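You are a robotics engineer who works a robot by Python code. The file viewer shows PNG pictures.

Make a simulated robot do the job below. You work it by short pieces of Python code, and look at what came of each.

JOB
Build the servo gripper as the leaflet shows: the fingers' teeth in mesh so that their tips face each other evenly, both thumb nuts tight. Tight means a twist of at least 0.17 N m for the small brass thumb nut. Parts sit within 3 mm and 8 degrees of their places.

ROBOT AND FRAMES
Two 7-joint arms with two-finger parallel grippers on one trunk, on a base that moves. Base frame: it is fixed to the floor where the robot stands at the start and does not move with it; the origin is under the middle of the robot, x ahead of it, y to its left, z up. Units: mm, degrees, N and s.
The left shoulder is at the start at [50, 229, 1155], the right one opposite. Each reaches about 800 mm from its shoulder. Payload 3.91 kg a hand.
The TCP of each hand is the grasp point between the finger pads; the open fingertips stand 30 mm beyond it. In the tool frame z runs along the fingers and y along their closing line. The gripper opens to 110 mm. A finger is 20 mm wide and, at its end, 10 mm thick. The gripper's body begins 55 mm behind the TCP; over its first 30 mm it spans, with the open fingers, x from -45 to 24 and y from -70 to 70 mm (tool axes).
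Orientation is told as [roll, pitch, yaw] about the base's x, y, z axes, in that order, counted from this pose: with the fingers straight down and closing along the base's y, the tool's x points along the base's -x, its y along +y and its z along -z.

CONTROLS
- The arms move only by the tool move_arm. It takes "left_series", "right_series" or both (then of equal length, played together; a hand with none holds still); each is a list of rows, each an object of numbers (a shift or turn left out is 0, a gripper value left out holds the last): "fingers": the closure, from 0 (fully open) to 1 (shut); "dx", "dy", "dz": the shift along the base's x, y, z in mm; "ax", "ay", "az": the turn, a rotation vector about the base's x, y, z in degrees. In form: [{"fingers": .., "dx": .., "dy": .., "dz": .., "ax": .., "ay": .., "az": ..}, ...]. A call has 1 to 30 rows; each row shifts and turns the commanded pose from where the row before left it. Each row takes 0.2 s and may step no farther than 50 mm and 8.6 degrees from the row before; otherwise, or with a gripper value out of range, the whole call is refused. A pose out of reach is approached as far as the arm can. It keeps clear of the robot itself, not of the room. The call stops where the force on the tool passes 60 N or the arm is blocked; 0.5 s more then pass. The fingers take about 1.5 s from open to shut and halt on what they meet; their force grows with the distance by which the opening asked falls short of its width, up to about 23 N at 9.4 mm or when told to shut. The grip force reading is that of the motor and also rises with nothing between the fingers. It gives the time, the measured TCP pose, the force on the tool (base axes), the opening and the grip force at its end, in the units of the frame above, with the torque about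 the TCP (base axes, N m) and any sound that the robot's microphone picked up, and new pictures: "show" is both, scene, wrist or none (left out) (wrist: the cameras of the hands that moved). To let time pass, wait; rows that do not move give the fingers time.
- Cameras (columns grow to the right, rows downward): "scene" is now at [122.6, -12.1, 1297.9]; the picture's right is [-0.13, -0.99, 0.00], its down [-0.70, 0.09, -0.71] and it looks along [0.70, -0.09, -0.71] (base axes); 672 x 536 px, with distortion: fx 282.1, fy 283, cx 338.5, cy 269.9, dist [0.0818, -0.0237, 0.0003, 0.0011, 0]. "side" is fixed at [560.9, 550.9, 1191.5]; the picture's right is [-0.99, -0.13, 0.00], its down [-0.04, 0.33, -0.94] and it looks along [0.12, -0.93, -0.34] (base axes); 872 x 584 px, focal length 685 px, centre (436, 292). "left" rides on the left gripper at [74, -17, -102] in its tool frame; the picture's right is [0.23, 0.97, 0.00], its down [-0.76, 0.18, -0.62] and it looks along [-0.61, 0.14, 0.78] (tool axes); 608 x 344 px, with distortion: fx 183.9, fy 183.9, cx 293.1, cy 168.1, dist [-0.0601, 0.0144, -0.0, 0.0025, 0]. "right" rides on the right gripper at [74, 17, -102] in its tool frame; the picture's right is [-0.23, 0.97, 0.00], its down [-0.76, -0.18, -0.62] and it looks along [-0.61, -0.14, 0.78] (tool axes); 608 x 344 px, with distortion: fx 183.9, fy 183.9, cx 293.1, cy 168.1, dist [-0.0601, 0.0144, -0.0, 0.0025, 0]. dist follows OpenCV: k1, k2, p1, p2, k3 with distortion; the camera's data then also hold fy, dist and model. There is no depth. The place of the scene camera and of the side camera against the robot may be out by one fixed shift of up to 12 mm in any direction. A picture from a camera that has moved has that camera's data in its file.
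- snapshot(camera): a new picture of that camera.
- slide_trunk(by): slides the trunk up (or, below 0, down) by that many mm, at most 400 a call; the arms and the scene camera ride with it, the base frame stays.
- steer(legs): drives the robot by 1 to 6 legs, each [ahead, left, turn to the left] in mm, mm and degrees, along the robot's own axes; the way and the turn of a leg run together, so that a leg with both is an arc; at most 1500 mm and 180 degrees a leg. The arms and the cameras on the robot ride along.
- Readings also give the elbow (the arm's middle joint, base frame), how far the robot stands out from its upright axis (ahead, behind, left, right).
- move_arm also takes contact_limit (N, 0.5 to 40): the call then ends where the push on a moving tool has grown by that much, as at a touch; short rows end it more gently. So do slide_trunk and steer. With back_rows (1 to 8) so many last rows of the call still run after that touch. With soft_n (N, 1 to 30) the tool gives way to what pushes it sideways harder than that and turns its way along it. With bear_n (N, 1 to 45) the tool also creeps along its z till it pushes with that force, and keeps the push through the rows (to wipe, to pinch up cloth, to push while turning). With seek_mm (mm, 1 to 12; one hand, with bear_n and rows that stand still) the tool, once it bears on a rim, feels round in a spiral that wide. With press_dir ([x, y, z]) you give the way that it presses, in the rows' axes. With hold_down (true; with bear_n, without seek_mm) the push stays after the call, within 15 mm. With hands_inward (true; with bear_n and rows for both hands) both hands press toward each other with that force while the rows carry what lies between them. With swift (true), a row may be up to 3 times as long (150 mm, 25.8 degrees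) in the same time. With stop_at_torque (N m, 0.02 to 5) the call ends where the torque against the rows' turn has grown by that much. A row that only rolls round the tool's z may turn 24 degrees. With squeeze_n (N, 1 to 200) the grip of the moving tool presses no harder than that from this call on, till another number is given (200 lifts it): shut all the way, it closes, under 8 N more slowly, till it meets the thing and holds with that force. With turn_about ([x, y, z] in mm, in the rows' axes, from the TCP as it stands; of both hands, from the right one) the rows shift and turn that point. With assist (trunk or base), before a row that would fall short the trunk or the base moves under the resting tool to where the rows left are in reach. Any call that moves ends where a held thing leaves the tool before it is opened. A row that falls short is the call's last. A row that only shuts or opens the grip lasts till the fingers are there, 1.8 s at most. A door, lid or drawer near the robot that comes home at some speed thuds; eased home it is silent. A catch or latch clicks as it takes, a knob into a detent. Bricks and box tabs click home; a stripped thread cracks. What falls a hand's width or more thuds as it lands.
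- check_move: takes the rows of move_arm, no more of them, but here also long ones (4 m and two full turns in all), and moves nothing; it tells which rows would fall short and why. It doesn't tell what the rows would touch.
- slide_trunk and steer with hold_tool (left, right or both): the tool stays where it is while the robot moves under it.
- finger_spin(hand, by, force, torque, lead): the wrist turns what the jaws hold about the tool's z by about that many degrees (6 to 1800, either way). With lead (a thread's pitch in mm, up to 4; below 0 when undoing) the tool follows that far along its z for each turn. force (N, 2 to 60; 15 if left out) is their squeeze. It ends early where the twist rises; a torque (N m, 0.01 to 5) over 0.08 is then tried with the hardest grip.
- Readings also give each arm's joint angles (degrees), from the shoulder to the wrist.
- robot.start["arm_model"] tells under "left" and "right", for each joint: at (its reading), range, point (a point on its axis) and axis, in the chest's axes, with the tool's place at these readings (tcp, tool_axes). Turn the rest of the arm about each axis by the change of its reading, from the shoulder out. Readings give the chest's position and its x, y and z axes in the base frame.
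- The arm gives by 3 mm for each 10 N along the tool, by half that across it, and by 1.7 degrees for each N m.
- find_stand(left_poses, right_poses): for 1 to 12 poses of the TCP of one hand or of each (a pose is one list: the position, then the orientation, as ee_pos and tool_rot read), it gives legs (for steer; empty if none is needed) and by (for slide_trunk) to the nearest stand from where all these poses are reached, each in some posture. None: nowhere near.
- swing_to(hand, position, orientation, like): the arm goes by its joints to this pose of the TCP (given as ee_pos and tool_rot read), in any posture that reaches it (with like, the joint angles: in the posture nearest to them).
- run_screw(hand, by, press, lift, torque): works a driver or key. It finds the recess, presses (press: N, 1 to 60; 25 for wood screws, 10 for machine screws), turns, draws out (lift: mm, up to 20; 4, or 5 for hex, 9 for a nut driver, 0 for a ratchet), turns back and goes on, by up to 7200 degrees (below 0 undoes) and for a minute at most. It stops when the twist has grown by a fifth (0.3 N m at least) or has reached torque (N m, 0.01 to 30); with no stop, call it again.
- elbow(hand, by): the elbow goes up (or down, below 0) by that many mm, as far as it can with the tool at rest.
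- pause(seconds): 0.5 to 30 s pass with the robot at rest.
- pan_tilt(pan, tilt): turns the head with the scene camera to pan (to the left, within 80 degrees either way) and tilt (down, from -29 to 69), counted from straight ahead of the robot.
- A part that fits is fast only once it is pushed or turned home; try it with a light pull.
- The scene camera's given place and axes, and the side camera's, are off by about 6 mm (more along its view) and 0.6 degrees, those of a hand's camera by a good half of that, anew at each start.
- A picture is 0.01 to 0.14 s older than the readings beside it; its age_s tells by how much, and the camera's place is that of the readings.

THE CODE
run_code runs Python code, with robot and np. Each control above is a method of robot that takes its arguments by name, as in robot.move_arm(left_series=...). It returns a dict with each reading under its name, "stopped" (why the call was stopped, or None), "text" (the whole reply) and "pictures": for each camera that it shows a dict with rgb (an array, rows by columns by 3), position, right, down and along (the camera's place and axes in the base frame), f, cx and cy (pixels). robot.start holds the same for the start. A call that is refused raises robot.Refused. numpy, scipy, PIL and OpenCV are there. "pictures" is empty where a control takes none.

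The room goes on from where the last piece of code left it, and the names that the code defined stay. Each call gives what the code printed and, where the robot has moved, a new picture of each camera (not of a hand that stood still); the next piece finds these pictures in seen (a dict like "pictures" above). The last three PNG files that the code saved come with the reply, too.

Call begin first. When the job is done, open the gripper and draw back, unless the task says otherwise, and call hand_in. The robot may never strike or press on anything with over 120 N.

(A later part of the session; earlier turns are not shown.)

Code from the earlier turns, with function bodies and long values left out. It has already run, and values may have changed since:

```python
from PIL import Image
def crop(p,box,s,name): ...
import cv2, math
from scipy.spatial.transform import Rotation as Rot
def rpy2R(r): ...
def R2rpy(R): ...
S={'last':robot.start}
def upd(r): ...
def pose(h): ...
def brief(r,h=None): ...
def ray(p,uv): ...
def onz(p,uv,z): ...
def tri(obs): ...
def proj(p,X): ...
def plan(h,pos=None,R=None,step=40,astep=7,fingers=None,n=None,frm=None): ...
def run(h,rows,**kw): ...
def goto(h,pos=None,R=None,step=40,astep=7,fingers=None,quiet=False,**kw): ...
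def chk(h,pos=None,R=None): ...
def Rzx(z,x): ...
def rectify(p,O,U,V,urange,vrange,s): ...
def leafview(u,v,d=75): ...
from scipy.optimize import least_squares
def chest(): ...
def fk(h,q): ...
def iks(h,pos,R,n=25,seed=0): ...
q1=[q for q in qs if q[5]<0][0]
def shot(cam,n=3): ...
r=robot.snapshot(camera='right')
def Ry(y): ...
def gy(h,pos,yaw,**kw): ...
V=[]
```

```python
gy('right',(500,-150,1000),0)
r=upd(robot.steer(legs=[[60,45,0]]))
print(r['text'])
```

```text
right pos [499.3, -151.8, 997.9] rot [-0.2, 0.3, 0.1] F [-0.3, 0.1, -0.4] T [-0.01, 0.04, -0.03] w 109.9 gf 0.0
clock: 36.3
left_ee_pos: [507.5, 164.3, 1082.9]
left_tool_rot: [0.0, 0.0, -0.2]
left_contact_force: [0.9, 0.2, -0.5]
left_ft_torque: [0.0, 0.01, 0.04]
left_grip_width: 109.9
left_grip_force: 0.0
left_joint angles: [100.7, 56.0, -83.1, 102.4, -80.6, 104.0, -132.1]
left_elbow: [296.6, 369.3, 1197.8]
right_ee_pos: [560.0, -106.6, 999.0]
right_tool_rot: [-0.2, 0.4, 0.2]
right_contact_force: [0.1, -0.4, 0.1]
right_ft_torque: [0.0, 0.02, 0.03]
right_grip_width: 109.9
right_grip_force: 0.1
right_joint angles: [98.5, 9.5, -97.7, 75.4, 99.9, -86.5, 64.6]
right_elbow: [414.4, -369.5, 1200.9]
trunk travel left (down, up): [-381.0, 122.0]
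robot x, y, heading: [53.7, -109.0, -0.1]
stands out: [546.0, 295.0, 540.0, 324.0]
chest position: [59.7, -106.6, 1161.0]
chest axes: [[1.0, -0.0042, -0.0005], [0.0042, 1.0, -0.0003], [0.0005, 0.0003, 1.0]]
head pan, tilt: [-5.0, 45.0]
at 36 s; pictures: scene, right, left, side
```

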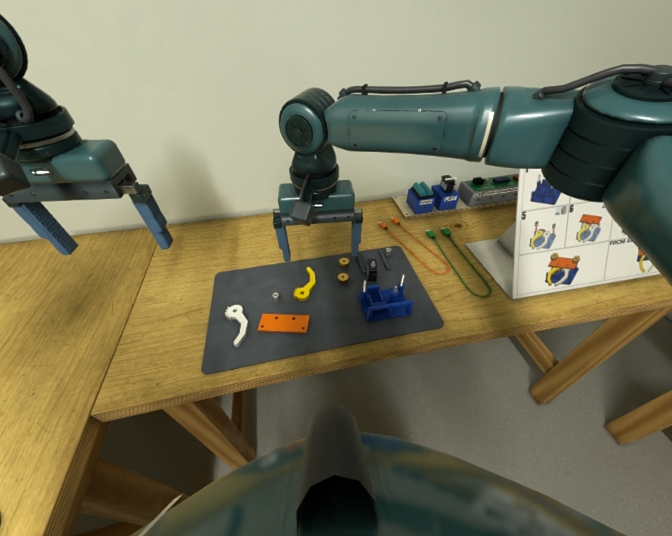

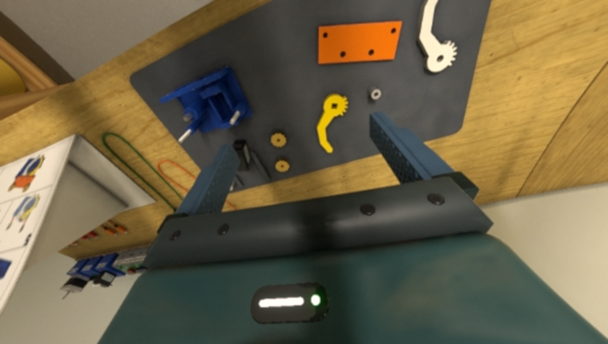

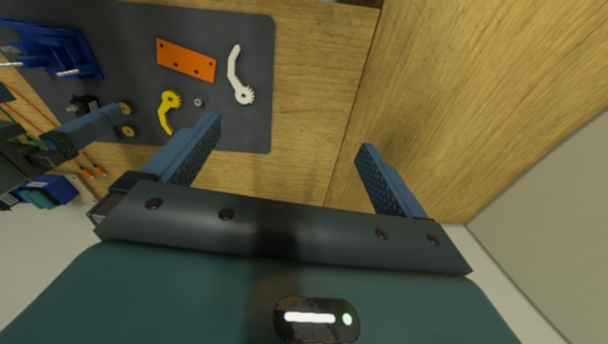

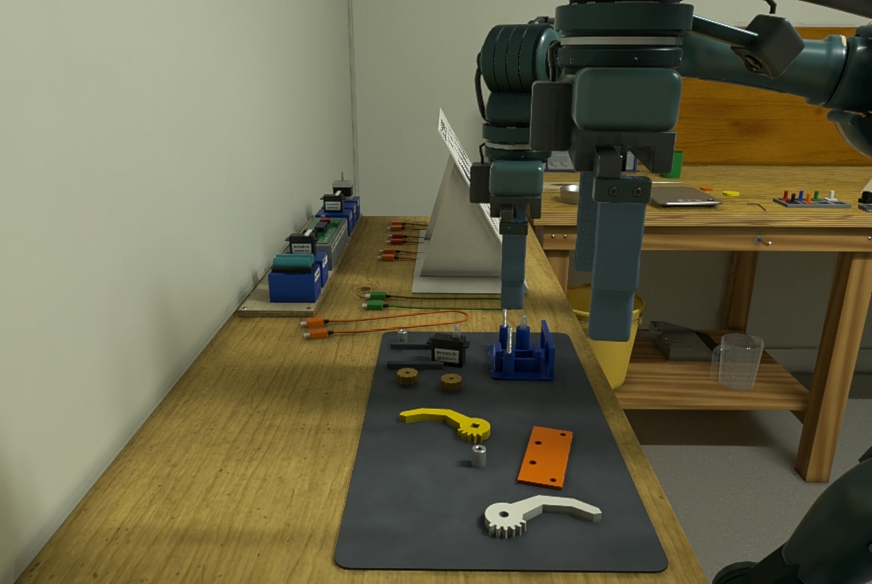

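```python
gy('left',(400,200,1100),0)
V=[]
for pos,yaw in [((560,-60,900),0),((560,-90,950),0),((560,-70,900),-45),((555,-50,900),-90),((550,-70,930),45),((555,-70,900),90),((545,-60,900),135),((540,-60,900),180),((540,-80,950),180)]:
    r=gy('right',pos,yaw,step=25)
    robot.pause(seconds=0.5)
    upd(robot.move_arm(right_series=[{}]))
    V.append(shot('right'))
    print('  ',V[-1]['tcp'],S['last']['right_joint angles'])
def sheet(ps,name,cols=2,s=1.0,box=(0,0,608,230)):
    ims=[np.array(Image.fromarray(p['rgb'] if isinstance(p,dict) else p).crop(box)) for p in ps]
    while len(ims)%cols: ims.append(np.zeros_like(ims[0]))
    im=Image.fromarray(np.vstack([np.hstack(ims[i:i+cols]) for i in range(0,len(ims),cols)]))
    im.resize((int(im.width*s),int(im.height*s)),Image.BICUBIC).save(name)
sheet(V,'a.png')
```

```text
left pos [399.6, 201.8, 1103.5] rot [0.0, -0.2, -0.3] F [0.0, 0.2, 0.2] T [0.01, 0.02, -0.03] w 109.9 gf 0.0
right pos [560.1, -60.1, 898.3] rot [0.1, -0.3, 0.3] F [0.0, -0.4, -0.5] T [-0.01, 0.02, 0.0] w 109.9 gf 0.2
   [559.8 -60.  898.7] [88.3, 0.3, -102.5, 66.6, 93.3, -77.7, 65.7]
right pos [561.8, -92.0, 949.7] rot [-0.1, 0.2, -0.3] F [-0.9, -0.9, -0.3] T [0.02, 0.02, 0.02] w 109.9 gf 0.1
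   [562.2 -92.2 950.6] [94.2, 6.7, -98.6, 72.9, 96.5, -83.8, 65.6]
right pos [558.1, -70.1, 899.3] rot [0.0, -0.1, -45.1] F [-0.2, 0.3, 0.1] T [-0.02, 0.02, -0.01] w 109.9 gf 0.0
   [557.9 -69.9 899.4] [90.0, 2.3, -103.0, 69.0, 94.8, -77.9, 110.8]
right pos [556.8, -48.1, 899.8] rot [0.2, -0.1, -90.2] F [0.2, -0.8, 0.2] T [-0.03, 0.01, -0.02] w 109.9 gf 0.1
   [556.6 -48.1 899.6] [90.2, -1.7, -103.4, 65.5, 95.7, -78.0, 156.2]
right pos [550.0, -69.6, 930.3] rot [-0.2, -0.1, 44.9] F [0.1, -0.4, 0.3] T [0.0, 0.0, -0.02] w 109.9 gf 0.0
   [550.1 -69.9 930.6] [91.9, 3.9, -99.6, 72.8, 94.4, -81.6, 23.5]
right pos [554.6, -69.9, 899.8] rot [-0.2, -0.1, 90.2] F [-0.1, 0.4, -0.2] T [0.0, -0.01, 0.0] w 109.9 gf 0.1
   [554.5 -69.5 899.9] [88.2, 3.1, -100.0, 70.2, 91.6, -79.7, -23.1]
right pos [544.1, -59.3, 899.4] rot [0.1, 0.3, 134.9] F [-0.2, 0.3, 0.8] T [0.03, 0.01, 0.01] w 109.9 gf 0.1
   [544.2 -59.4 899.3] [88.1, 2.1, -99.6, 71.4, 91.0, -80.4, -65.6]
right pos [539.4, -61.8, 900.4] rot [0.3, 0.0, -179.4] F [-0.7, -0.6, -0.1] T [0.0, -0.01, 0.0] w 109.9 gf 0.1
   [539.5 -61.8 900.4] [86.9, 2.7, -98.6, 72.6, 89.5, -81.0, -110.4]
right pos [540.6, -78.4, 949.0] rot [-0.3, 0.3, 179.8] F [0.9, -0.6, 0.3] T [0.0, 0.04, 0.02] w 109.9 gf 0.2
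   [540.6 -78.  948.5] [93.0, 6.7, -97.5, 77.6, 94.5, -83.4, -109.7]
at 61 s; pictures: scene, right, left, side, a.png
```

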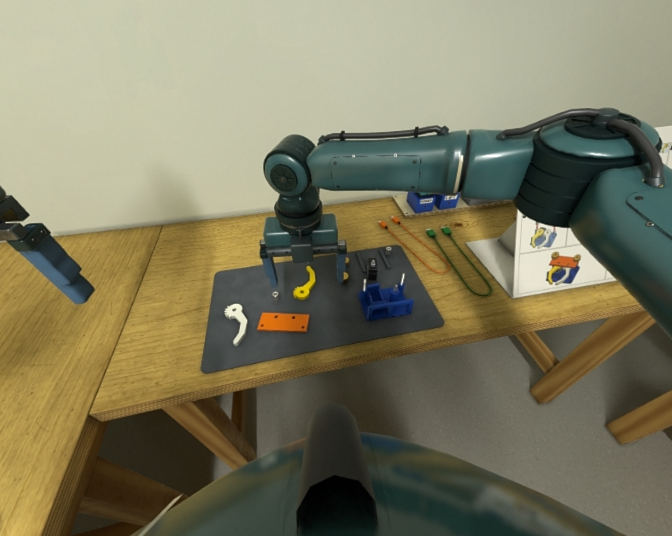

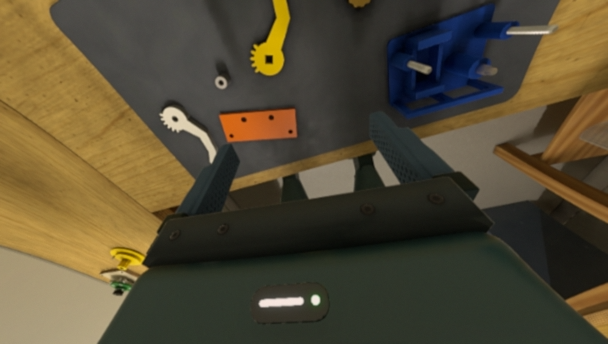

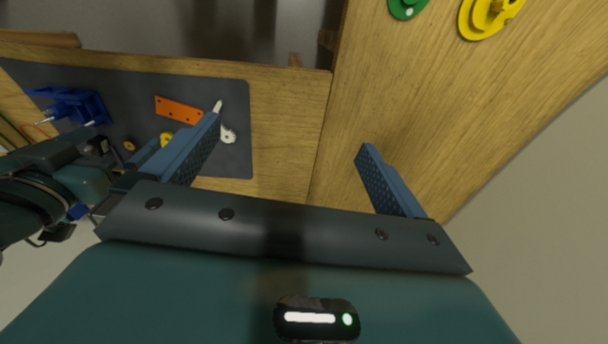

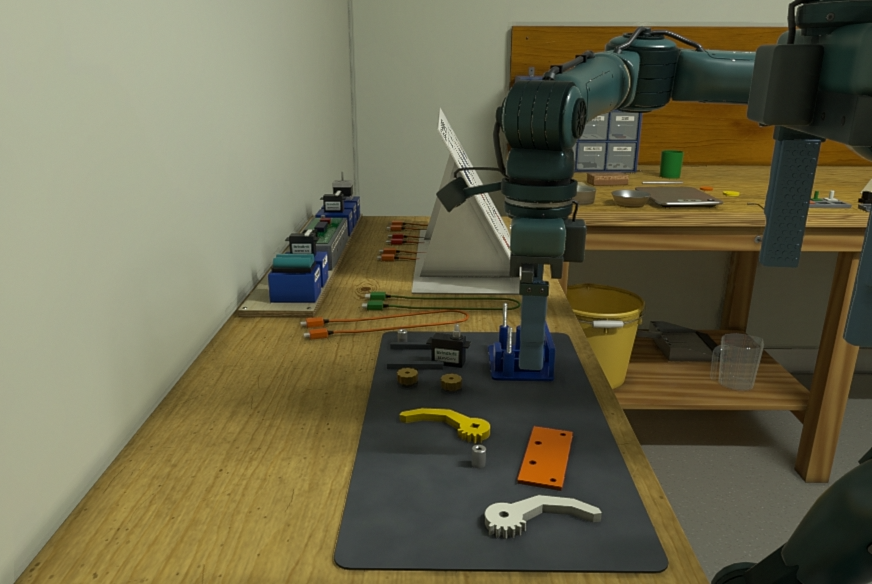

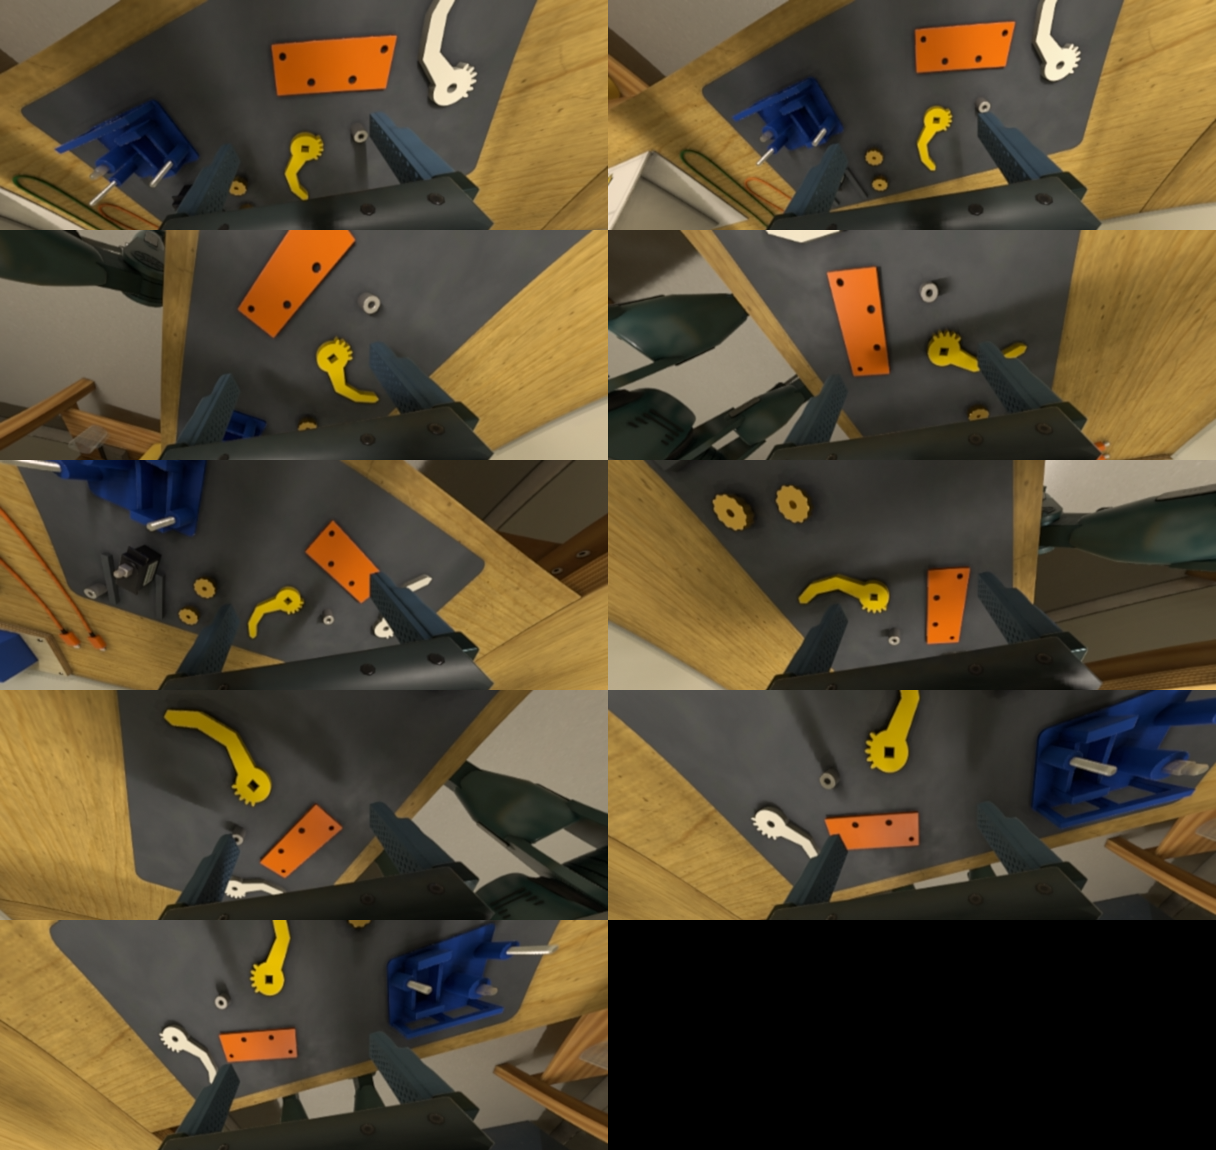

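```python
def settle(h):
    robot.pause(seconds=0.5)
    return upd(robot.move_arm(**{h+'_series':[{}]}))
gy('right',(550,-70,930),90,step=25)
for pos,rp in [((550,-40,915),(0,0,0)),((530,-40,915),(0,25,0)),((530,-40,915),(25,0,0)),((530,-50,915),(-25,0,0)),((540,-50,915),(0,-20,0))]:
    r=goto('right',pos,rpy2R(rp),step=25)
    settle('right');V.append(shot('right'))
gy('right',(550,-100,960),0)
# nominal mounts
def camR(p): return np.stack([p['right'],p['down'],p['along']],1)
for p in V[:4]: print((p['R'].T@(p['position']-p['tcp'])).round(2),(p['R'].T@camR(p)).round(4).tolist())
```

```text
right pos [549.3, -72.7, 930.4] rot [0.0, -0.4, 89.9] F [0.9, 0.4, 0.5] T [0.02, 0.01, -0.01] w 109.9 gf 0.1
right pos [551.6, -39.7, 916.0] rot [0.1, 0.3, -0.1] F [0.1, -0.2, -0.2] T [0.01, -0.01, 0.0] w 109.9 gf 0.0
right pos [528.4, -39.2, 914.9] rot [0.0, 24.8, 0.0] F [-0.8, -0.1, 0.6] T [0.0, 0.0, -0.02] w 109.9 gf 0.0
right pos [530.9, -39.9, 913.1] rot [25.2, 0.0, 0.0] F [0.1, 0.9, -0.3] T [0.01, 0.01, -0.02] w 109.9 gf 0.1
right pos [527.6, -49.1, 915.4] rot [-25.0, -0.2, -0.2] F [-0.3, -0.5, -0.1] T [-0.02, 0.03, -0.03] w 109.9 gf 0.0
right pos [541.6, -49.0, 915.3] rot [0.1, -19.9, -0.2] F [0.1, 0.2, -0.3] T [-0.04, -0.01, 0.01] w 109.9 gf 0.1
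right pos [550.8, -102.3, 961.6] rot [0.2, -0.2, 0.4] F [-0.2, 0.1, 0.7] T [0.01, -0.02, 0.01] w 109.9 gf 0.0
[ 74.39  17.77 -99.26] [[-0.2304, -0.7617, -0.6056], [0.973, -0.1806, -0.1431], [-0.0004, -0.6222, 0.7829]]
[  74.64   17.06 -100.3 ] [[-0.2278, -0.7623, -0.6059], [0.9736, -0.1784, -0.1418], [0.0, -0.6222, 0.7828]]
[ 74.11  16.82 -99.67] [[-0.2283, -0.7611, -0.6072], [0.9736, -0.179, -0.1416], [-0.001, -0.6235, 0.7818]]
[  74.02   17.03 -101.54] [[-0.2252, -0.7613, -0.608], [0.9743, -0.175, -0.1417], [0.0015, -0.6244, 0.7812]]
at 78 s; pictures: scene, right, side
```

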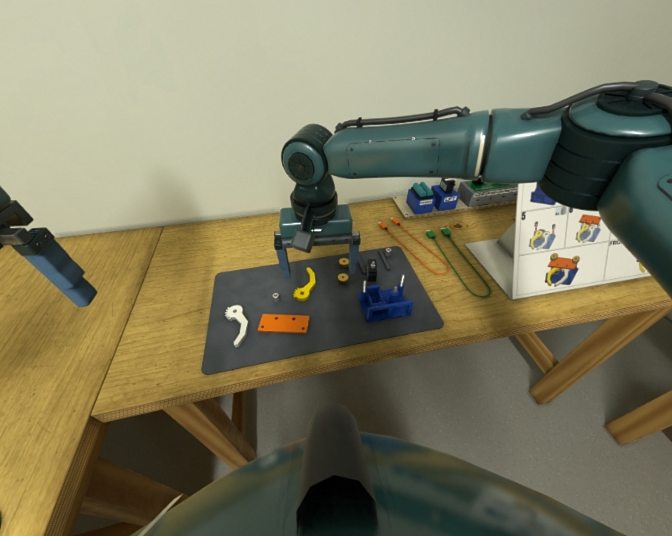

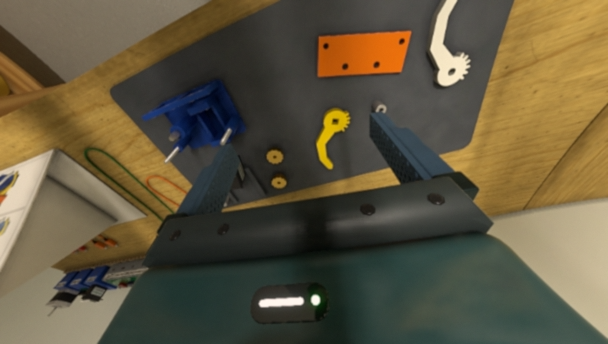

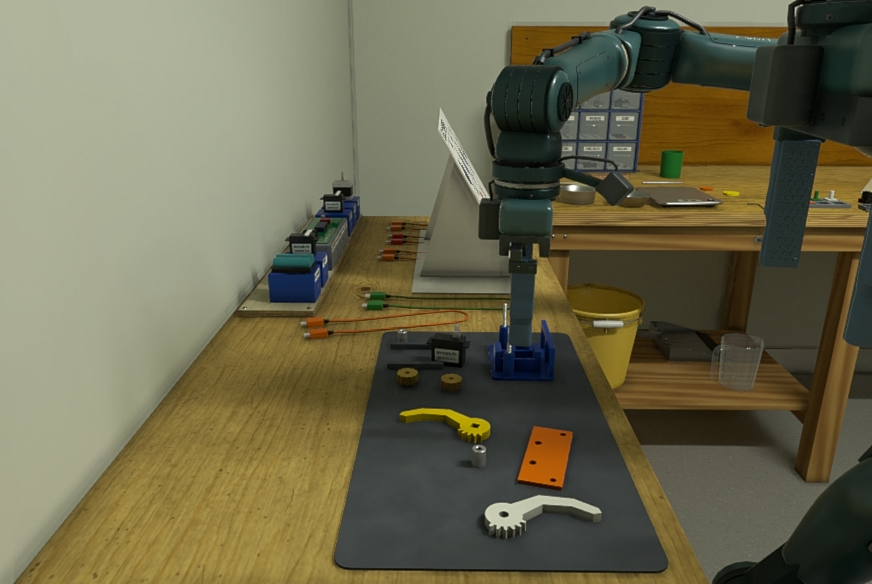

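```python
def ortho(p,c,half,s,z=None,f32=False):
    # top view, picture up = +x, picture right = -y
    z=c[2] if z is None else z
    hx,hy=(half,half) if np.isscalar(half) else half
    n=int(2*hx*s);m=int(2*hy*s)
    xs=c[0]+hx-(np.arange(n)+.5)/s; ys=c[1]+hy-(np.arange(m)+.5)/s
    Y,X=np.meshgrid(ys,xs)
    q=proj(p,np.stack([X.ravel(),Y.ravel(),np.full(X.size,z)],1)).astype(np.float32)
    im=cv2.remap(p['f32'] if (f32 and 'f32' in p) else p['rgb'],q[:,0].reshape(X.shape),q[:,1].reshape(X.shape),cv2.INTER_CUBIC)
    return im,X,Y
def holec(p,c,rad=5.5,ch=0,it=4):
    c=np.array(c,float)
    for i in range(it):
        im,X,Y=ortho(p,c,rad+1.5,6,f32=True);g=im[...,ch].astype(float)
        rr=np.hypot(X-c[0],Y-c[1]);ring=(rr>rad-0.8)&(rr<rad)
        top=np.median(g[ring]);
        w=np.clip((top*0.93-g)/(0.35*top),0,1)*(rr<rad-0.3)
        if w.sum()<20: return None,None
        c[:2]=[(w*X).sum()/w.sum(),(w*Y).sum()/w.sum()]
    ok=np.percentile(g[ring],3)/top
    return c,(ok,2*math.sqrt(w.sum()/36/math.pi))
H0={}
for nm,uv in dict(a=(282,56),b=(311,82),c=(352,79),d=(384,48)).items(): H0[nm]=onz(V[0],uv,815)
H0['y']=onz(V[0],(305,148),820);H0['w']=onz(V[0],(451,87),820)
print(H0)
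ims=[ortho(p,(560,-40,815),(60,110),2)[0] for p in V]
sheet(ims,'a.png',cols=3,box=(0,0,440,240))
```

```text
{'a': array([504.01119745, -56.66609999, 815.        ]), 'b': array([530.99157169, -35.80255104, 815.        ]), 'c': array([536.70063671,   1.83891007, 815.        ]), 'd': array([517.0676918,  29.83101  , 815.       ]), 'y': array([598.26522539, -54.53007418, 820.        ]), 'w': array([561.87905559,  92.83964625, 820.        ])}
at 78 s; pictures: a.png
```

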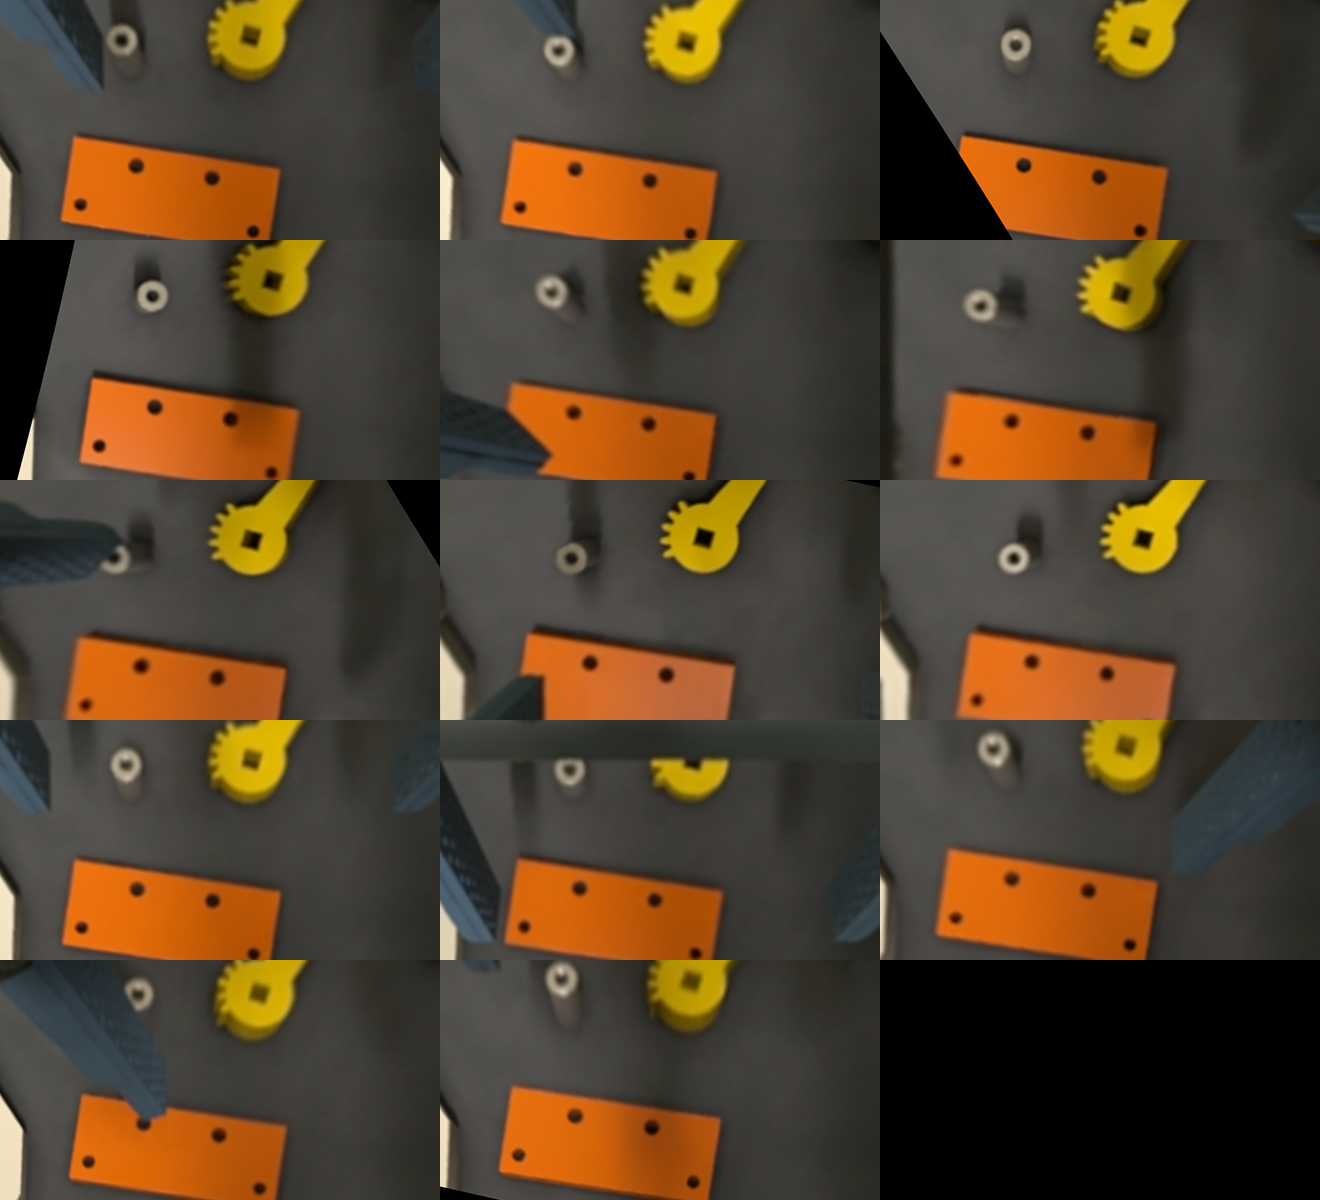

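```python
for i in range(3):
    r=robot.snapshot(camera='right');p=r['pictures']['right'];print('snap',p['position'],p['along'],r['taken'])
    r=upd(robot.pause(seconds=0.5));print('pause',r['right_ee_pos'],r['right_tool_rot'],r['chest position'],r['right_joint angles'])
for i in range(4):
    r=upd(robot.move_arm(right_series=[{}],show='wrist'));p=r['pictures']['right'];t,Rr=pose('right')
    print('move',t,r['right_tool_rot'],r['chest position'],p['position'],(Rr.T@(p['position']-t)).round(2),r['right_joint angles'])
for p in V: print((p['R'].T@(p['position']-p['tcp'])).round(2))
```

```text
snap [ 478.3  -86.3 1062.9] [ 0.6112 -0.1358 -0.7797] 
pause [550.8, -101.9, 961.2] [0.1, -0.3, 0.3] [60.8, -106.7, 1162.0] [97.0, 9.4, -101.8, 78.2, 98.8, -80.9, 66.9]
snap [ 478.3  -85.6 1060.9] [ 0.6126 -0.1379 -0.7783] 
pause [550.7, -101.8, 961.2] [0.1, -0.3, 0.3] [60.8, -106.7, 1162.0] [97.0, 9.4, -101.8, 78.2, 98.8, -80.9, 66.9]
snap [ 478.2  -85.5 1060.9] [ 0.613  -0.1378 -0.778 ] 
pause [550.7, -101.8, 961.2] [0.1, -0.3, 0.3] [60.8, -106.7, 1162.0] [97.0, 9.4, -101.8, 78.2, 98.8, -80.9, 66.9]
move [ 550.7 -101.8  961.2] [0.1, -0.3, 0.3] [60.8, -106.7, 1162.0] [ 478.2  -85.5 1060.9] [  71.89   16.85 -100.05] [97.0, 9.4, -101.8, 78.2, 98.8, -80.9, 66.9]
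move [ 550.7 -101.8  961.2] [0.1, -0.3, 0.3] [60.8, -106.7, 1162.0] [ 478.2  -85.5 1060.9] [  71.89   16.85 -100.05] [97.0, 9.4, -101.8, 78.2, 98.8, -80.9, 66.9]
move [ 550.7 -101.8  961.2] [0.1, -0.3, 0.3] [60.8, -106.7, 1162.0] [ 478.2  -85.5 1060.9] [  71.89   16.85 -100.05] [97.0, 9.4, -101.8, 78.2, 98.8, -80.9, 66.9]
move [ 550.7 -101.8  961.2] [0.1, -0.3, 0.3] [60.8, -106.7, 1162.0] [ 478.3  -85.5 1060.9] [  71.79   16.85 -100.05] [97.0, 9.4, -101.8, 78.2, 98.8, -80.9, 66.9]
[ 74.39  17.77 -99.26]
[  74.64   17.06 -100.3 ]
[ 74.11  16.82 -99.67]
[  74.02   17.03 -101.54]
[ 73.45  15.81 -99.68]
[  73.72   15.27 -101.61]
[  74.91   16.92 -101.21]
[  74.79   17.23 -101.88]
[  72.99   18.64 -102.54]
[ 75.29  17.38 -99.65]
[  72.64   16.05 -101.  ]
[  72.85   16.59 -100.95]
[  72.01   16.7  -100.53]
[  72.74   17.04 -101.33]
at 81 s; pictures: scene, side
```

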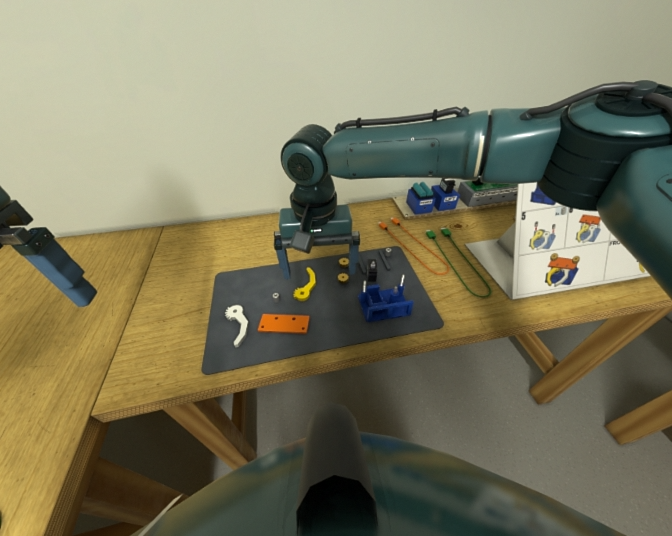

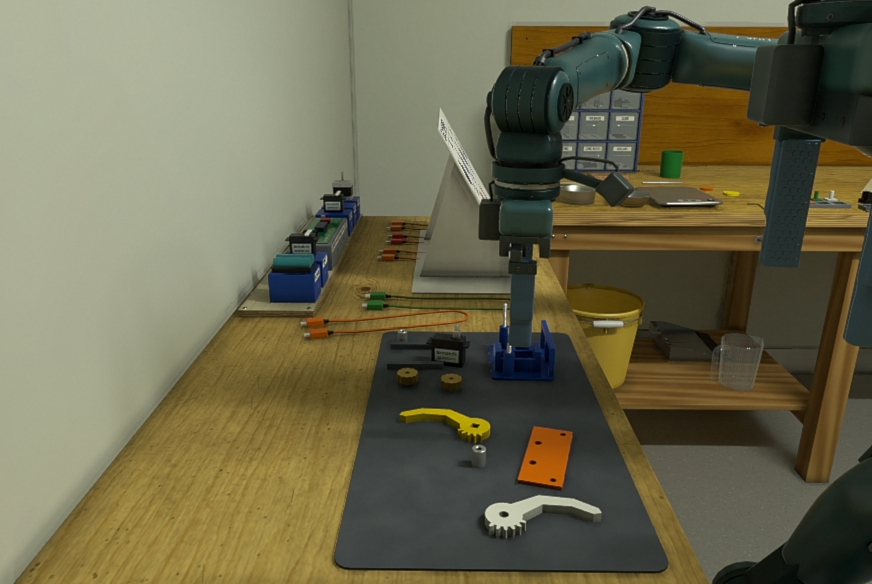

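```python
MT={'right':(np.array([74,17,-102.]),None),'left':(np.array([74,-17,-102.]),None)}
def meanR(Rs): return Rot.from_matrix(np.array(Rs)).mean().as_matrix()
Rm=meanR([p['R'].T@camR(p) for p in V]);tm=np.mean([p['R'].T@(p['position']-p['tcp']) for p in V],0)
print(Rm.round(4),tm)
obs=[]
for i,p in enumerate(V):
    # shift by the two inner holes first
    c0=None
    for nm in 'cb':
        c,q=holec(p,H0[nm],rad=9,it=3)
        if c is not None:
            c,q=holec(p,c)
            if c is not None and q[0]>0.8: c0=c-H0[nm];break
    if c0 is None: print('skip',i);continue
    line=[]
    for nm in 'abcdyw':
        g=H0[nm]+c0
        uv=proj(p,g)[0]
        if not(8<uv[0]<600 and 8<uv[1]<200): continue
        c,q=holec(p,g,rad=5.3 if nm in'abcd' else 9)
        if c is None or q[0]<0.8: continue
        obs.append((i,nm,proj(p,c)[0]));line.append((nm,round(q[1],1)))
    print(i,c0.round(1),line)
def setcam(p,pos,Rc):
    q=dict(p);q['position']=pos;q['right'],q['down'],q['along']=Rc[:,0],Rc[:,1],Rc[:,2];return q
def fit(src,names='abcd'):
    ob=[o for o in obs if o[1] in names]
    def cams(x):
        Rn=Rm@Rot.from_rotvec(x[3:6],degrees=True).as_matrix();out=[]
        for p in V:
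            if src=='tcp': t,Rr=p['tcp'],p['R']
            else:
                Rr=camR(p)@Rm.T;t=p['position']-Rr@tm
            out.append(setcam(p,t+Rr@(tm+x[:3]),Rr@Rn))
        return out
    def f(x):
        cs=cams(x);X=x[6:].reshape(-1,3)
        return np.concatenate([proj(cs[i],X[names.index(nm)])[0]-uv for i,nm,uv in ob])
    s=least_squares(f,np.r_[np.zeros(6),np.concatenate([H0[n] for n in names])])
    print(src,'rms',np.sqrt(np.mean(s.fun**2)).round(3),s.x[:6].round(2),s.x[6:].reshape(-1,3).round(1).tolist())
    res=s.fun.reshape(-1,2)
    print([ (i,res[[k for k,o in enumerate(ob) if o[0]==i]].mean(0).round(1).tolist()) for i in sorted(set(o[0] for o in ob))])
    return s
s1=fit('tcp');s2=fit('cam')
```

```text
[[-2.271e-01 -7.613e-01 -6.073e-01]
 [ 9.739e-01 -1.775e-01 -1.417e-01]
 [ 1.000e-04 -6.236e-01  7.818e-01]] [  73.75329652   16.87960483 -100.79665573]
0 [ 0.2 -0.1  0. ] [('a', 6.8), ('b', 7.6), ('c', 7.8), ('d', 6.8), ('y', 10.2), ('w', 9.0)]
1 [-1.4  0.5  0. ] [('a', 6.6), ('b', 7.5), ('c', 7.5), ('d', 6.6), ('y', 10.0), ('w', 8.7)]
2 [ 0.5 -3.8  0. ] [('a', 6.8), ('b', 7.7), ('c', 7.8), ('y', 10.2)]
3 [-0.4 -9.3  0. ] [('a', 6.5), ('b', 7.8), ('c', 7.9), ('d', 6.9), ('y', 10.4)]
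4 [-3.1  1.2  0. ] [('a', 6.6), ('b', 7.4), ('c', 7.3), ('y', 10.3)]
skip 5
skip 6
skip 7
skip 8
9 [-1.5 -0.6  0. ] [('a', 6.7), ('b', 7.5), ('c', 7.6), ('d', 6.6), ('y', 9.9), ('w', 8.8)]
10 [-1.  -1.8  0. ] [('a', 6.6), ('b', 7.3), ('c', 7.5), ('d', 6.5)]
11 [3.7 2.  0. ] [('a', 6.7), ('b', 7.5), ('c', 7.3), ('d', 6.4), ('y', 10.2), ('w', 8.9)]
12 [ 1.2 -3.7  0. ] [('a', 6.7), ('b', 7.5), ('d', 6.7), ('y', 9.7), ('w', 9.0)]
13 [5.1 0.5 0. ] [('a', 6.8), ('b', 7.7), ('c', 7.6), ('d', 6.8), ('y', 9.9), ('w', 9.0)]
tcp rms 0.563 [ 2.81 -3.04 -3.6  -0.05 -0.31 -0.02] [[501.0, -60.3, 823.7], [527.1, -40.5, 823.5], [533.1, -3.6, 823.3], [514.5, 23.7, 822.6]]
[(0, [0.4, -1.2]), (1, [-0.1, -0.1]), (2, [0.5, 0.9]), (3, [-0.4, 0.0]), (4, [-0.6, -0.0]), (9, [0.5, 0.2]), (10, [0.5, -0.0]), (11, [0.0, -0.4]), (12, [0.0, 1.1]), (13, [-0.9, -0.0])]
cam rms 0.703 [-0.1  -7.18  0.24 -0.04  0.63  0.62] [[503.5, -59.8, 828.2], [528.4, -40.9, 828.3], [534.0, -5.7, 828.5], [516.2, 20.5, 828.6]]
[(0, [0.6, -0.1]), (1, [0.2, 0.1]), (2, [1.1, 0.3]), (3, [-0.5, -0.0]), (4, [0.7, -0.3]), (9, [-0.6, 2.0]), (10, [0.2, -0.7]), (11, [-0.1, -0.7]), (12, [-0.2, -0.0]), (13, [-0.9, -0.6])]
at 81 s; pictures: none, as the robot has not moved
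```

```python
def mkcam(p,x,src='tcp'):
    Rn=Rm@Rot.from_rotvec(x[3:6],degrees=True).as_matrix()
    if src=='tcp': t,Rr=p['tcp'],p['R']
    else:
        Rr=camR(p)@Rm.T;t=p['position']-Rr@tm
    return setcam(p,t+Rr@(tm+x[:3]),Rr@Rn)
def gather(x,H):
    obs=[]
    for i,p0 in enumerate(V):
        p=mkcam(p0,x);line=[]
        for nm in H:
            g=H[nm];uv=proj(p,g)[0]
            if not(8<uv[0]<600 and 8<uv[1]<200): continue
            c,q=holec(p,g,rad=5.3 if nm in'abcd' else 9,it=7)
            if c is None or q[0]<0.8: continue
            obs.append((i,nm,proj(p,c)[0]));line.append((nm,round(q[1],1),(c-g)[:2].round(1).tolist()))
        print(i,line)
    return obs
x=s1.x
H0=dict(zip('abcd',x[6:].reshape(-1,3)))
p=mkcam(V[0],x)
H0['y']=onz(p,(305,148),829);H0['w']=onz(p,(451,87),829)
obs=gather(x,H0)
s1=fit('tcp','abcdyw');s2=fit('cam','abcdyw')
```

```text
0 [('a', 6.7, [0.9, -0.9]), ('b', 7.5, [0.9, -0.6]), ('c', 7.7, [0.9, -0.4]), ('d', 6.7, [0.7, 0.0]), ('y', 10.0, [0.4, -0.4]), ('w', 8.8, [0.7, 0.6])]
1 [('a', 6.5, [0.3, 0.2]), ('b', 7.4, [0.1, 0.2]), ('c', 7.4, [-0.1, -0.1]), ('d', 6.5, [0.0, 0.0]), ('y', 9.8, [-1.4, 0.5]), ('w', 8.5, [-0.4, -0.3])]
2 [('a', 6.7, [-0.9, 0.2]), ('b', 7.6, [-0.7, 0.4]), ('c', 7.7, [-0.8, 0.4]), ('y', 9.9, [-1.5, 0.8])]
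3 [('a', 6.3, [0.5, 0.4]), ('b', 7.7, [0.5, -0.3]), ('c', 7.8, [0.5, -0.1]), ('d', 6.8, [0.1, -0.2]), ('y', 10.0, [-0.2, 1.4])]
4 [('a', 6.5, [-0.3, 0.7]), ('b', 7.3, [-0.3, 0.6]), ('c', 7.2, [-0.5, 0.6]), ('y', 10.1, [-1.4, 0.5]), ('w', 4.0, [-12.3, 9.6])]
5 [('a', 6.7, [-0.4, 1.0]), ('b', 7.4, [-0.3, 1.3]), ('c', 7.2, [-0.4, 1.5]), ('d', 6.2, [-0.8, 2.2]), ('y', 10.7, [-1.0, -0.9])]
6 [('a', 6.5, [0.1, 0.7]), ('b', 7.6, [0.2, 0.9]), ('c', 7.4, [0.1, 1.1]), ('d', 6.2, [-0.4, 1.5]), ('y', 10.2, [-0.1, 0.6]), ('w', 8.7, [0.8, 1.1])]
7 [('a', 6.7, [0.2, 0.1]), ('b', 7.6, [0.1, 0.3]), ('c', 7.6, [-0.1, 0.4]), ('d', 0.9, [-7.5, 5.8]), ('y', 10.1, [0.1, 0.2]), ('w', 8.8, [0.7, 0.8])]
8 [('a', 6.3, [2.9, 1.4]), ('b', 7.2, [2.5, 1.4]), ('c', 7.3, [2.3, 1.1]), ('d', 6.2, [1.9, 1.1]), ('y', 9.9, [1.5, 1.5]), ('w', 8.8, [2.7, 0.4])]
9 [('a', 6.6, [-0.3, -0.7]), ('b', 7.4, [-0.2, -0.6]), ('c', 7.5, [-0.4, -0.6]), ('d', 6.5, [-0.3, -0.2]), ('y', 9.7, [-1.4, -0.3]), ('w', 8.6, [-0.4, 0.4])]
10 [('a', 6.5, [-0.1, -0.7]), ('b', 7.3, [0.1, -0.6]), ('c', 7.4, [-0.1, -0.6]), ('d', 6.4, [-0.3, -0.5])]
11 [('a', 6.5, [0.5, -0.2]), ('b', 7.3, [0.5, -0.2]), ('c', 7.2, [0.3, -0.3]), ('d', 6.3, [0.5, 0.0]), ('y', 9.8, [-0.8, -0.2]), ('w', 8.5, [-0.1, -0.3])]
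12 [('a', 6.5, [-1.1, 0.1]), ('b', 7.4, [-1.1, 0.1]), ('d', 6.6, [-1.0, -0.1]), ('y', 9.5, [-2.6, 0.8]), ('w', 8.7, [-1.7, 0.5])]
13 [('a', 6.6, [0.2, 0.9]), ('b', 7.5, [0.2, 0.8]), ('c', 7.4, [0.1, 0.6]), ('d', 6.5, [0.4, 0.8]), ('y', 9.5, [-1.8, 1.1]), ('w', 8.6, [-0.6, 0.6])]
tcp rms 1.169 [ 1.5  -3.58 -2.4   0.07 -0.23  0.14] [[501.7, -60.0, 824.7], [527.6, -40.4, 824.5], [533.5, -4.0, 824.5], [514.7, 22.7, 825.6], [593.4, -58.7, 828.3], [557.7, 84.5, 829.1]]
[(0, [0.7, -1.5]), (1, [0.3, -0.4]), (2, [0.6, 0.3]), (3, [-0.7, 0.1]), (4, [-2.6, 0.7]), (5, [-0.4, -0.2]), (6, [0.2, -0.2]), (7, [-0.0, -0.8]), (8, [0.8, 1.5]), (9, [0.4, 0.1]), (10, [0.6, 0.2]), (11, [0.2, -0.2]), (12, [0.1, 1.2]), (13, [-0.6, 0.1])]
cam rms 1.087 [-1.   -4.16 -1.2   0.24 -0.22  0.15] [[503.1, -59.9, 827.8], [528.3, -40.9, 827.7], [533.9, -5.3, 827.5], [515.6, 20.7, 829.3], [592.5, -58.9, 830.9], [557.4, 80.6, 832.9]]
[(0, [0.4, -0.2]), (1, [0.7, 0.3]), (2, [0.8, 0.5]), (3, [-0.5, 0.1]), (4, [-1.1, 0.5]), (5, [0.8, 0.0]), (6, [0.1, 0.2]), (7, [0.4, -0.6]), (8, [-0.6, 0.1]), (9, [-0.5, 1.8]), (10, [0.4, -0.7]), (11, [0.1, -0.9]), (12, [-0.1, -0.3]), (13, [-1.0, -0.7])]
at 81 s; pictures: none, as the robot has not moved
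```

```python
obs=[o for o in obs if (o[0],o[1]) not in[(4,'w'),(7,'d')]]
s1=fit('tcp','abcdyw');s2=fit('cam','abcdyw')
x=s1.x;H0=dict(zip('abcdyw',x[6:].reshape(-1,3)))
gy('right',(540,-30,890),0,step=25);settle('right')
ref=shot('right');refc=mkcam(ref,x)
def offs(p):
    q=dict(refc);q['f32']=p['f32'];q['rgb']=p['rgb'];out=[]
    for nm in 'bc':
        c,_=holec(q,H0[nm]-np.r_[S['cum'][:2],0],rad=5.5,it=8);out.append(c)
    return np.array(out)
S['cum']=np.zeros(3);o0=offs(ref)
for d in [(1,0),(1,0),(1,0),(-1,0),(-1,0),(-1,0),(0,1),(0,1),(0,-0.5),(0,-0.5),(0,-1),(8,0),(0,8),(-8,-8)]:
    r=upd(robot.move_arm(right_series=[dict(dx=d[0],dy=d[1])]+[{}]*2));S['cum'][:2]+=d
    p=shot('right',1);o=offs(p)
    print(S['cum'][:2],'vis',(o0-o).mean(0)[:2].round(2),'sep',np.linalg.norm(o[0]-o[1]).round(2),'read',(p['tcp']-ref['tcp']).round(1),r['right_tool_rot'],'cam',(p['position']-ref['position']).round(1),r['chest position'])
```

```text
tcp rms 0.588 [ 2.55 -3.89 -2.25 -0.17 -0.06  0.12] [[501.6, -60.0, 824.5], [527.5, -40.4, 824.3], [533.4, -3.9, 824.3], [514.9, 23.1, 823.7], [593.6, -58.7, 828.1], [558.6, 85.4, 827.6]]
[(0, [0.5, -1.2]), (1, [0.1, -0.3]), (2, [0.7, 0.4]), (3, [-0.5, -0.0]), (4, [-0.7, 0.1]), (5, [-0.6, -0.4]), (6, [0.1, -0.5]), (7, [-0.4, -0.2]), (8, [0.6, 1.1]), (9, [0.4, 0.2]), (10, [0.5, 0.2]), (11, [-0.0, -0.3]), (12, [0.0, 1.2]), (13, [-0.7, 0.0])]
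cam rms 0.65 [-0.25 -4.33 -1.24  0.08 -0.1   0.12] [[502.9, -60.0, 827.6], [528.2, -40.9, 827.5], [533.8, -5.2, 827.4], [515.7, 21.1, 827.6], [592.7, -58.8, 830.8], [558.1, 81.4, 831.7]]
[(0, [0.3, -0.0]), (1, [0.5, 0.5]), (2, [0.8, 0.6]), (3, [-0.4, -0.1]), (4, [0.8, -0.2]), (5, [0.7, -0.1]), (6, [0.0, -0.1]), (7, [0.1, 0.0]), (8, [-0.7, -0.2]), (9, [-0.5, 1.9]), (10, [0.3, -0.7]), (11, [0.0, -0.9]), (12, [-0.2, -0.2]), (13, [-1.0, -0.7])]
right pos [541.7, -29.9, 889.4] rot [0.1, 0.1, 0.3] F [0.3, 0.0, 0.1] T [-0.02, 0.0, 0.01] w 109.9 gf 0.1
[1. 0.] vis [0.24 1.03] sep 37.36 read [-0.1  1.1 -1.9] [0.2, 0.1, 0.3] cam [0.  2.5 0.8] [61.1, -106.0, 1157.2]
[2. 0.] vis [1.28 1.  ] sep 37.36 read [ 1.2 -0.1 -1.3] [0.2, 0.1, 0.3] cam [ 1.2  1.4 -0.2] [61.1, -105.9, 1157.2]
[3. 0.] vis [2.29 0.98] sep 37.33 read [ 2.4  0.  -1.4] [0.2, 0.1, 0.3] cam [ 3.6  1.4 -0.8] [61.1, -105.9, 1157.2]
[2. 0.] vis [1.56 1.09] sep 37.15 read [ 1.5  0.  -0.4] [0.2, 0.1, 0.3] cam [1.4 1.8 2. ] [61.1, -105.9, 1157.2]
[1. 0.] vis [-0.15  1.1 ] sep 36.86 read [0.2 0.3 1.3] [0.2, 0.1, 0.3] cam [-1.1  2.4  2.2] [61.1, -105.9, 1157.2]
[0. 0.] vis [-1.7   1.31] sep 36.85 read [-3.   0.2  0.5] [0.2, 0.1, 0.3] cam [-3.1  1.8  1.4] [61.1, -105.9, 1157.2]
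[0. 1.] vis [-1.64  1.25] sep 36.85 read [-2.9  0.2  0.5] [0.2, 0.1, 0.3] cam [-3.   1.8  1.5] [61.1, -105.9, 1157.2]
[0. 2.] vis [-0.5   3.32] sep 37.01 read [-1.4  2.7  0.5] [0.2, 0.1, 0.3] cam [-0.5  2.8  2.4] [61.1, -106.0, 1157.2]
[0.  1.5] vis [-0.48  3.19] sep 36.94 read [-1.4  2.6  0.5] [0.2, 0.1, 0.3] cam [-0.4  2.7  2.3] [61.1, -105.9, 1157.2]
[0. 1.] vis [-0.94  2.17] sep 37.11 read [ 0.5  2.  -0.7] [0.2, 0.1, 0.3] cam [-1.6  2.9  1.4] [61.1, -105.9, 1157.2]
[0. 0.] vis [-2.11  1.14] sep 37.08 read [-2.2  1.2  0.1] [0.2, 0.1, 0.3] cam [-1.8  1.5  0.4] [61.1, -105.9, 1157.2]
[8. 0.] vis [6.84 0.82] sep 37.01 read [ 5.7  1.1 -0.5] [0.2, 0.1, 0.3] cam [6.2 1.  1.4] [61.0, -106.0, 1157.2]
[8. 8.] vis [6.23 8.83] sep 37.05 read [5.7 8.5 0.3] [0.1, 0.1, 0.3] cam [5.8 8.6 0.5] [61.1, -106.1, 1157.2]
[0. 0.] vis [-1.74  0.26] sep 37.03 read [-1.4 -0.4 -0.4] [0.2, 0.0, 0.3] cam [-2.4  1.   1.4] [61.1, -105.8, 1157.2]
at 93 s; pictures: scene, right, side
```

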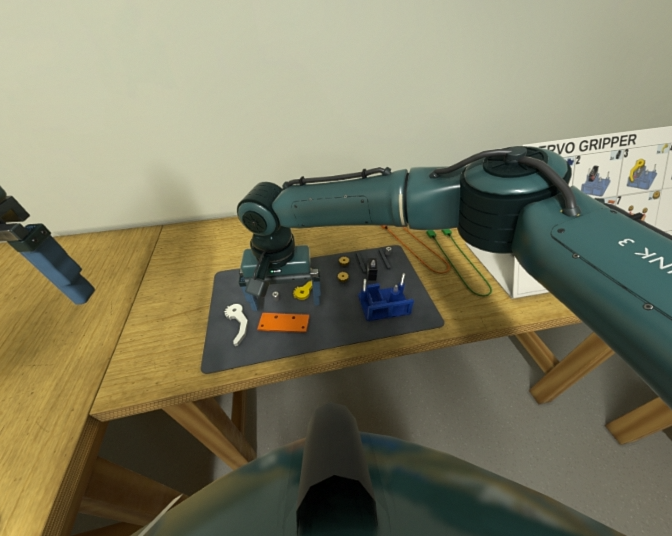

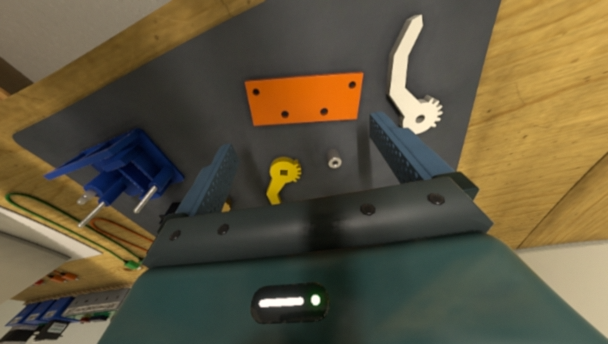

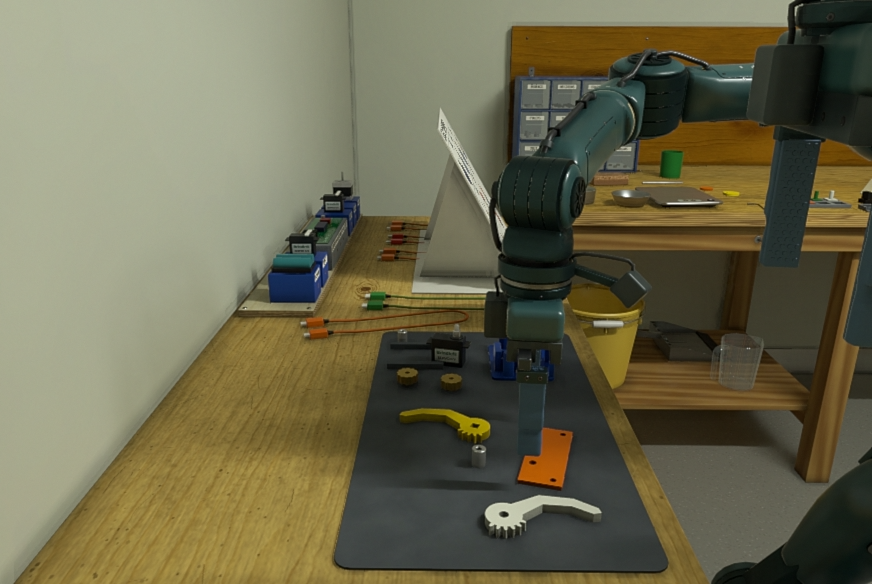

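```python
gy('right',(620,-30,960),0,step=25)
gy('right',(640,-60,960),150,step=25)
F=[]
for fg in [0,0.3,0.6,0.8,0.9,1.0]:
    r=upd(robot.move_arm(right_series=[dict(fingers=fg)]));r=settle('right')
    F.append(shot('right'));print(fg,r['right_grip_width'],r['right_grip_force'])
sheet(F,'a.png',cols=2,s=2.2,box=(160,90,460,230))
upd(robot.move_arm(right_series=[dict(fingers=0)]))
```

```text
right pos [619.7, -29.8, 960.2] rot [-0.3, 0.4, -0.2] F [-0.1, -0.2, 1.2] T [-0.02, 0.01, -0.02] w 109.9 gf 0.1
right pos [639.5, -62.2, 960.1] rot [0.0, -0.3, 150.2] F [0.0, -0.6, -0.3] T [0.01, -0.02, -0.01] w 109.9 gf 0.0
0 109.9 0.1
0.3 77.0 0.0
0.6 43.8 0.0
0.8 21.9 0.0
0.9 11.2 0.1
1.0 0.0 17.8
at 110 s; pictures: scene, right, side, a.png
```

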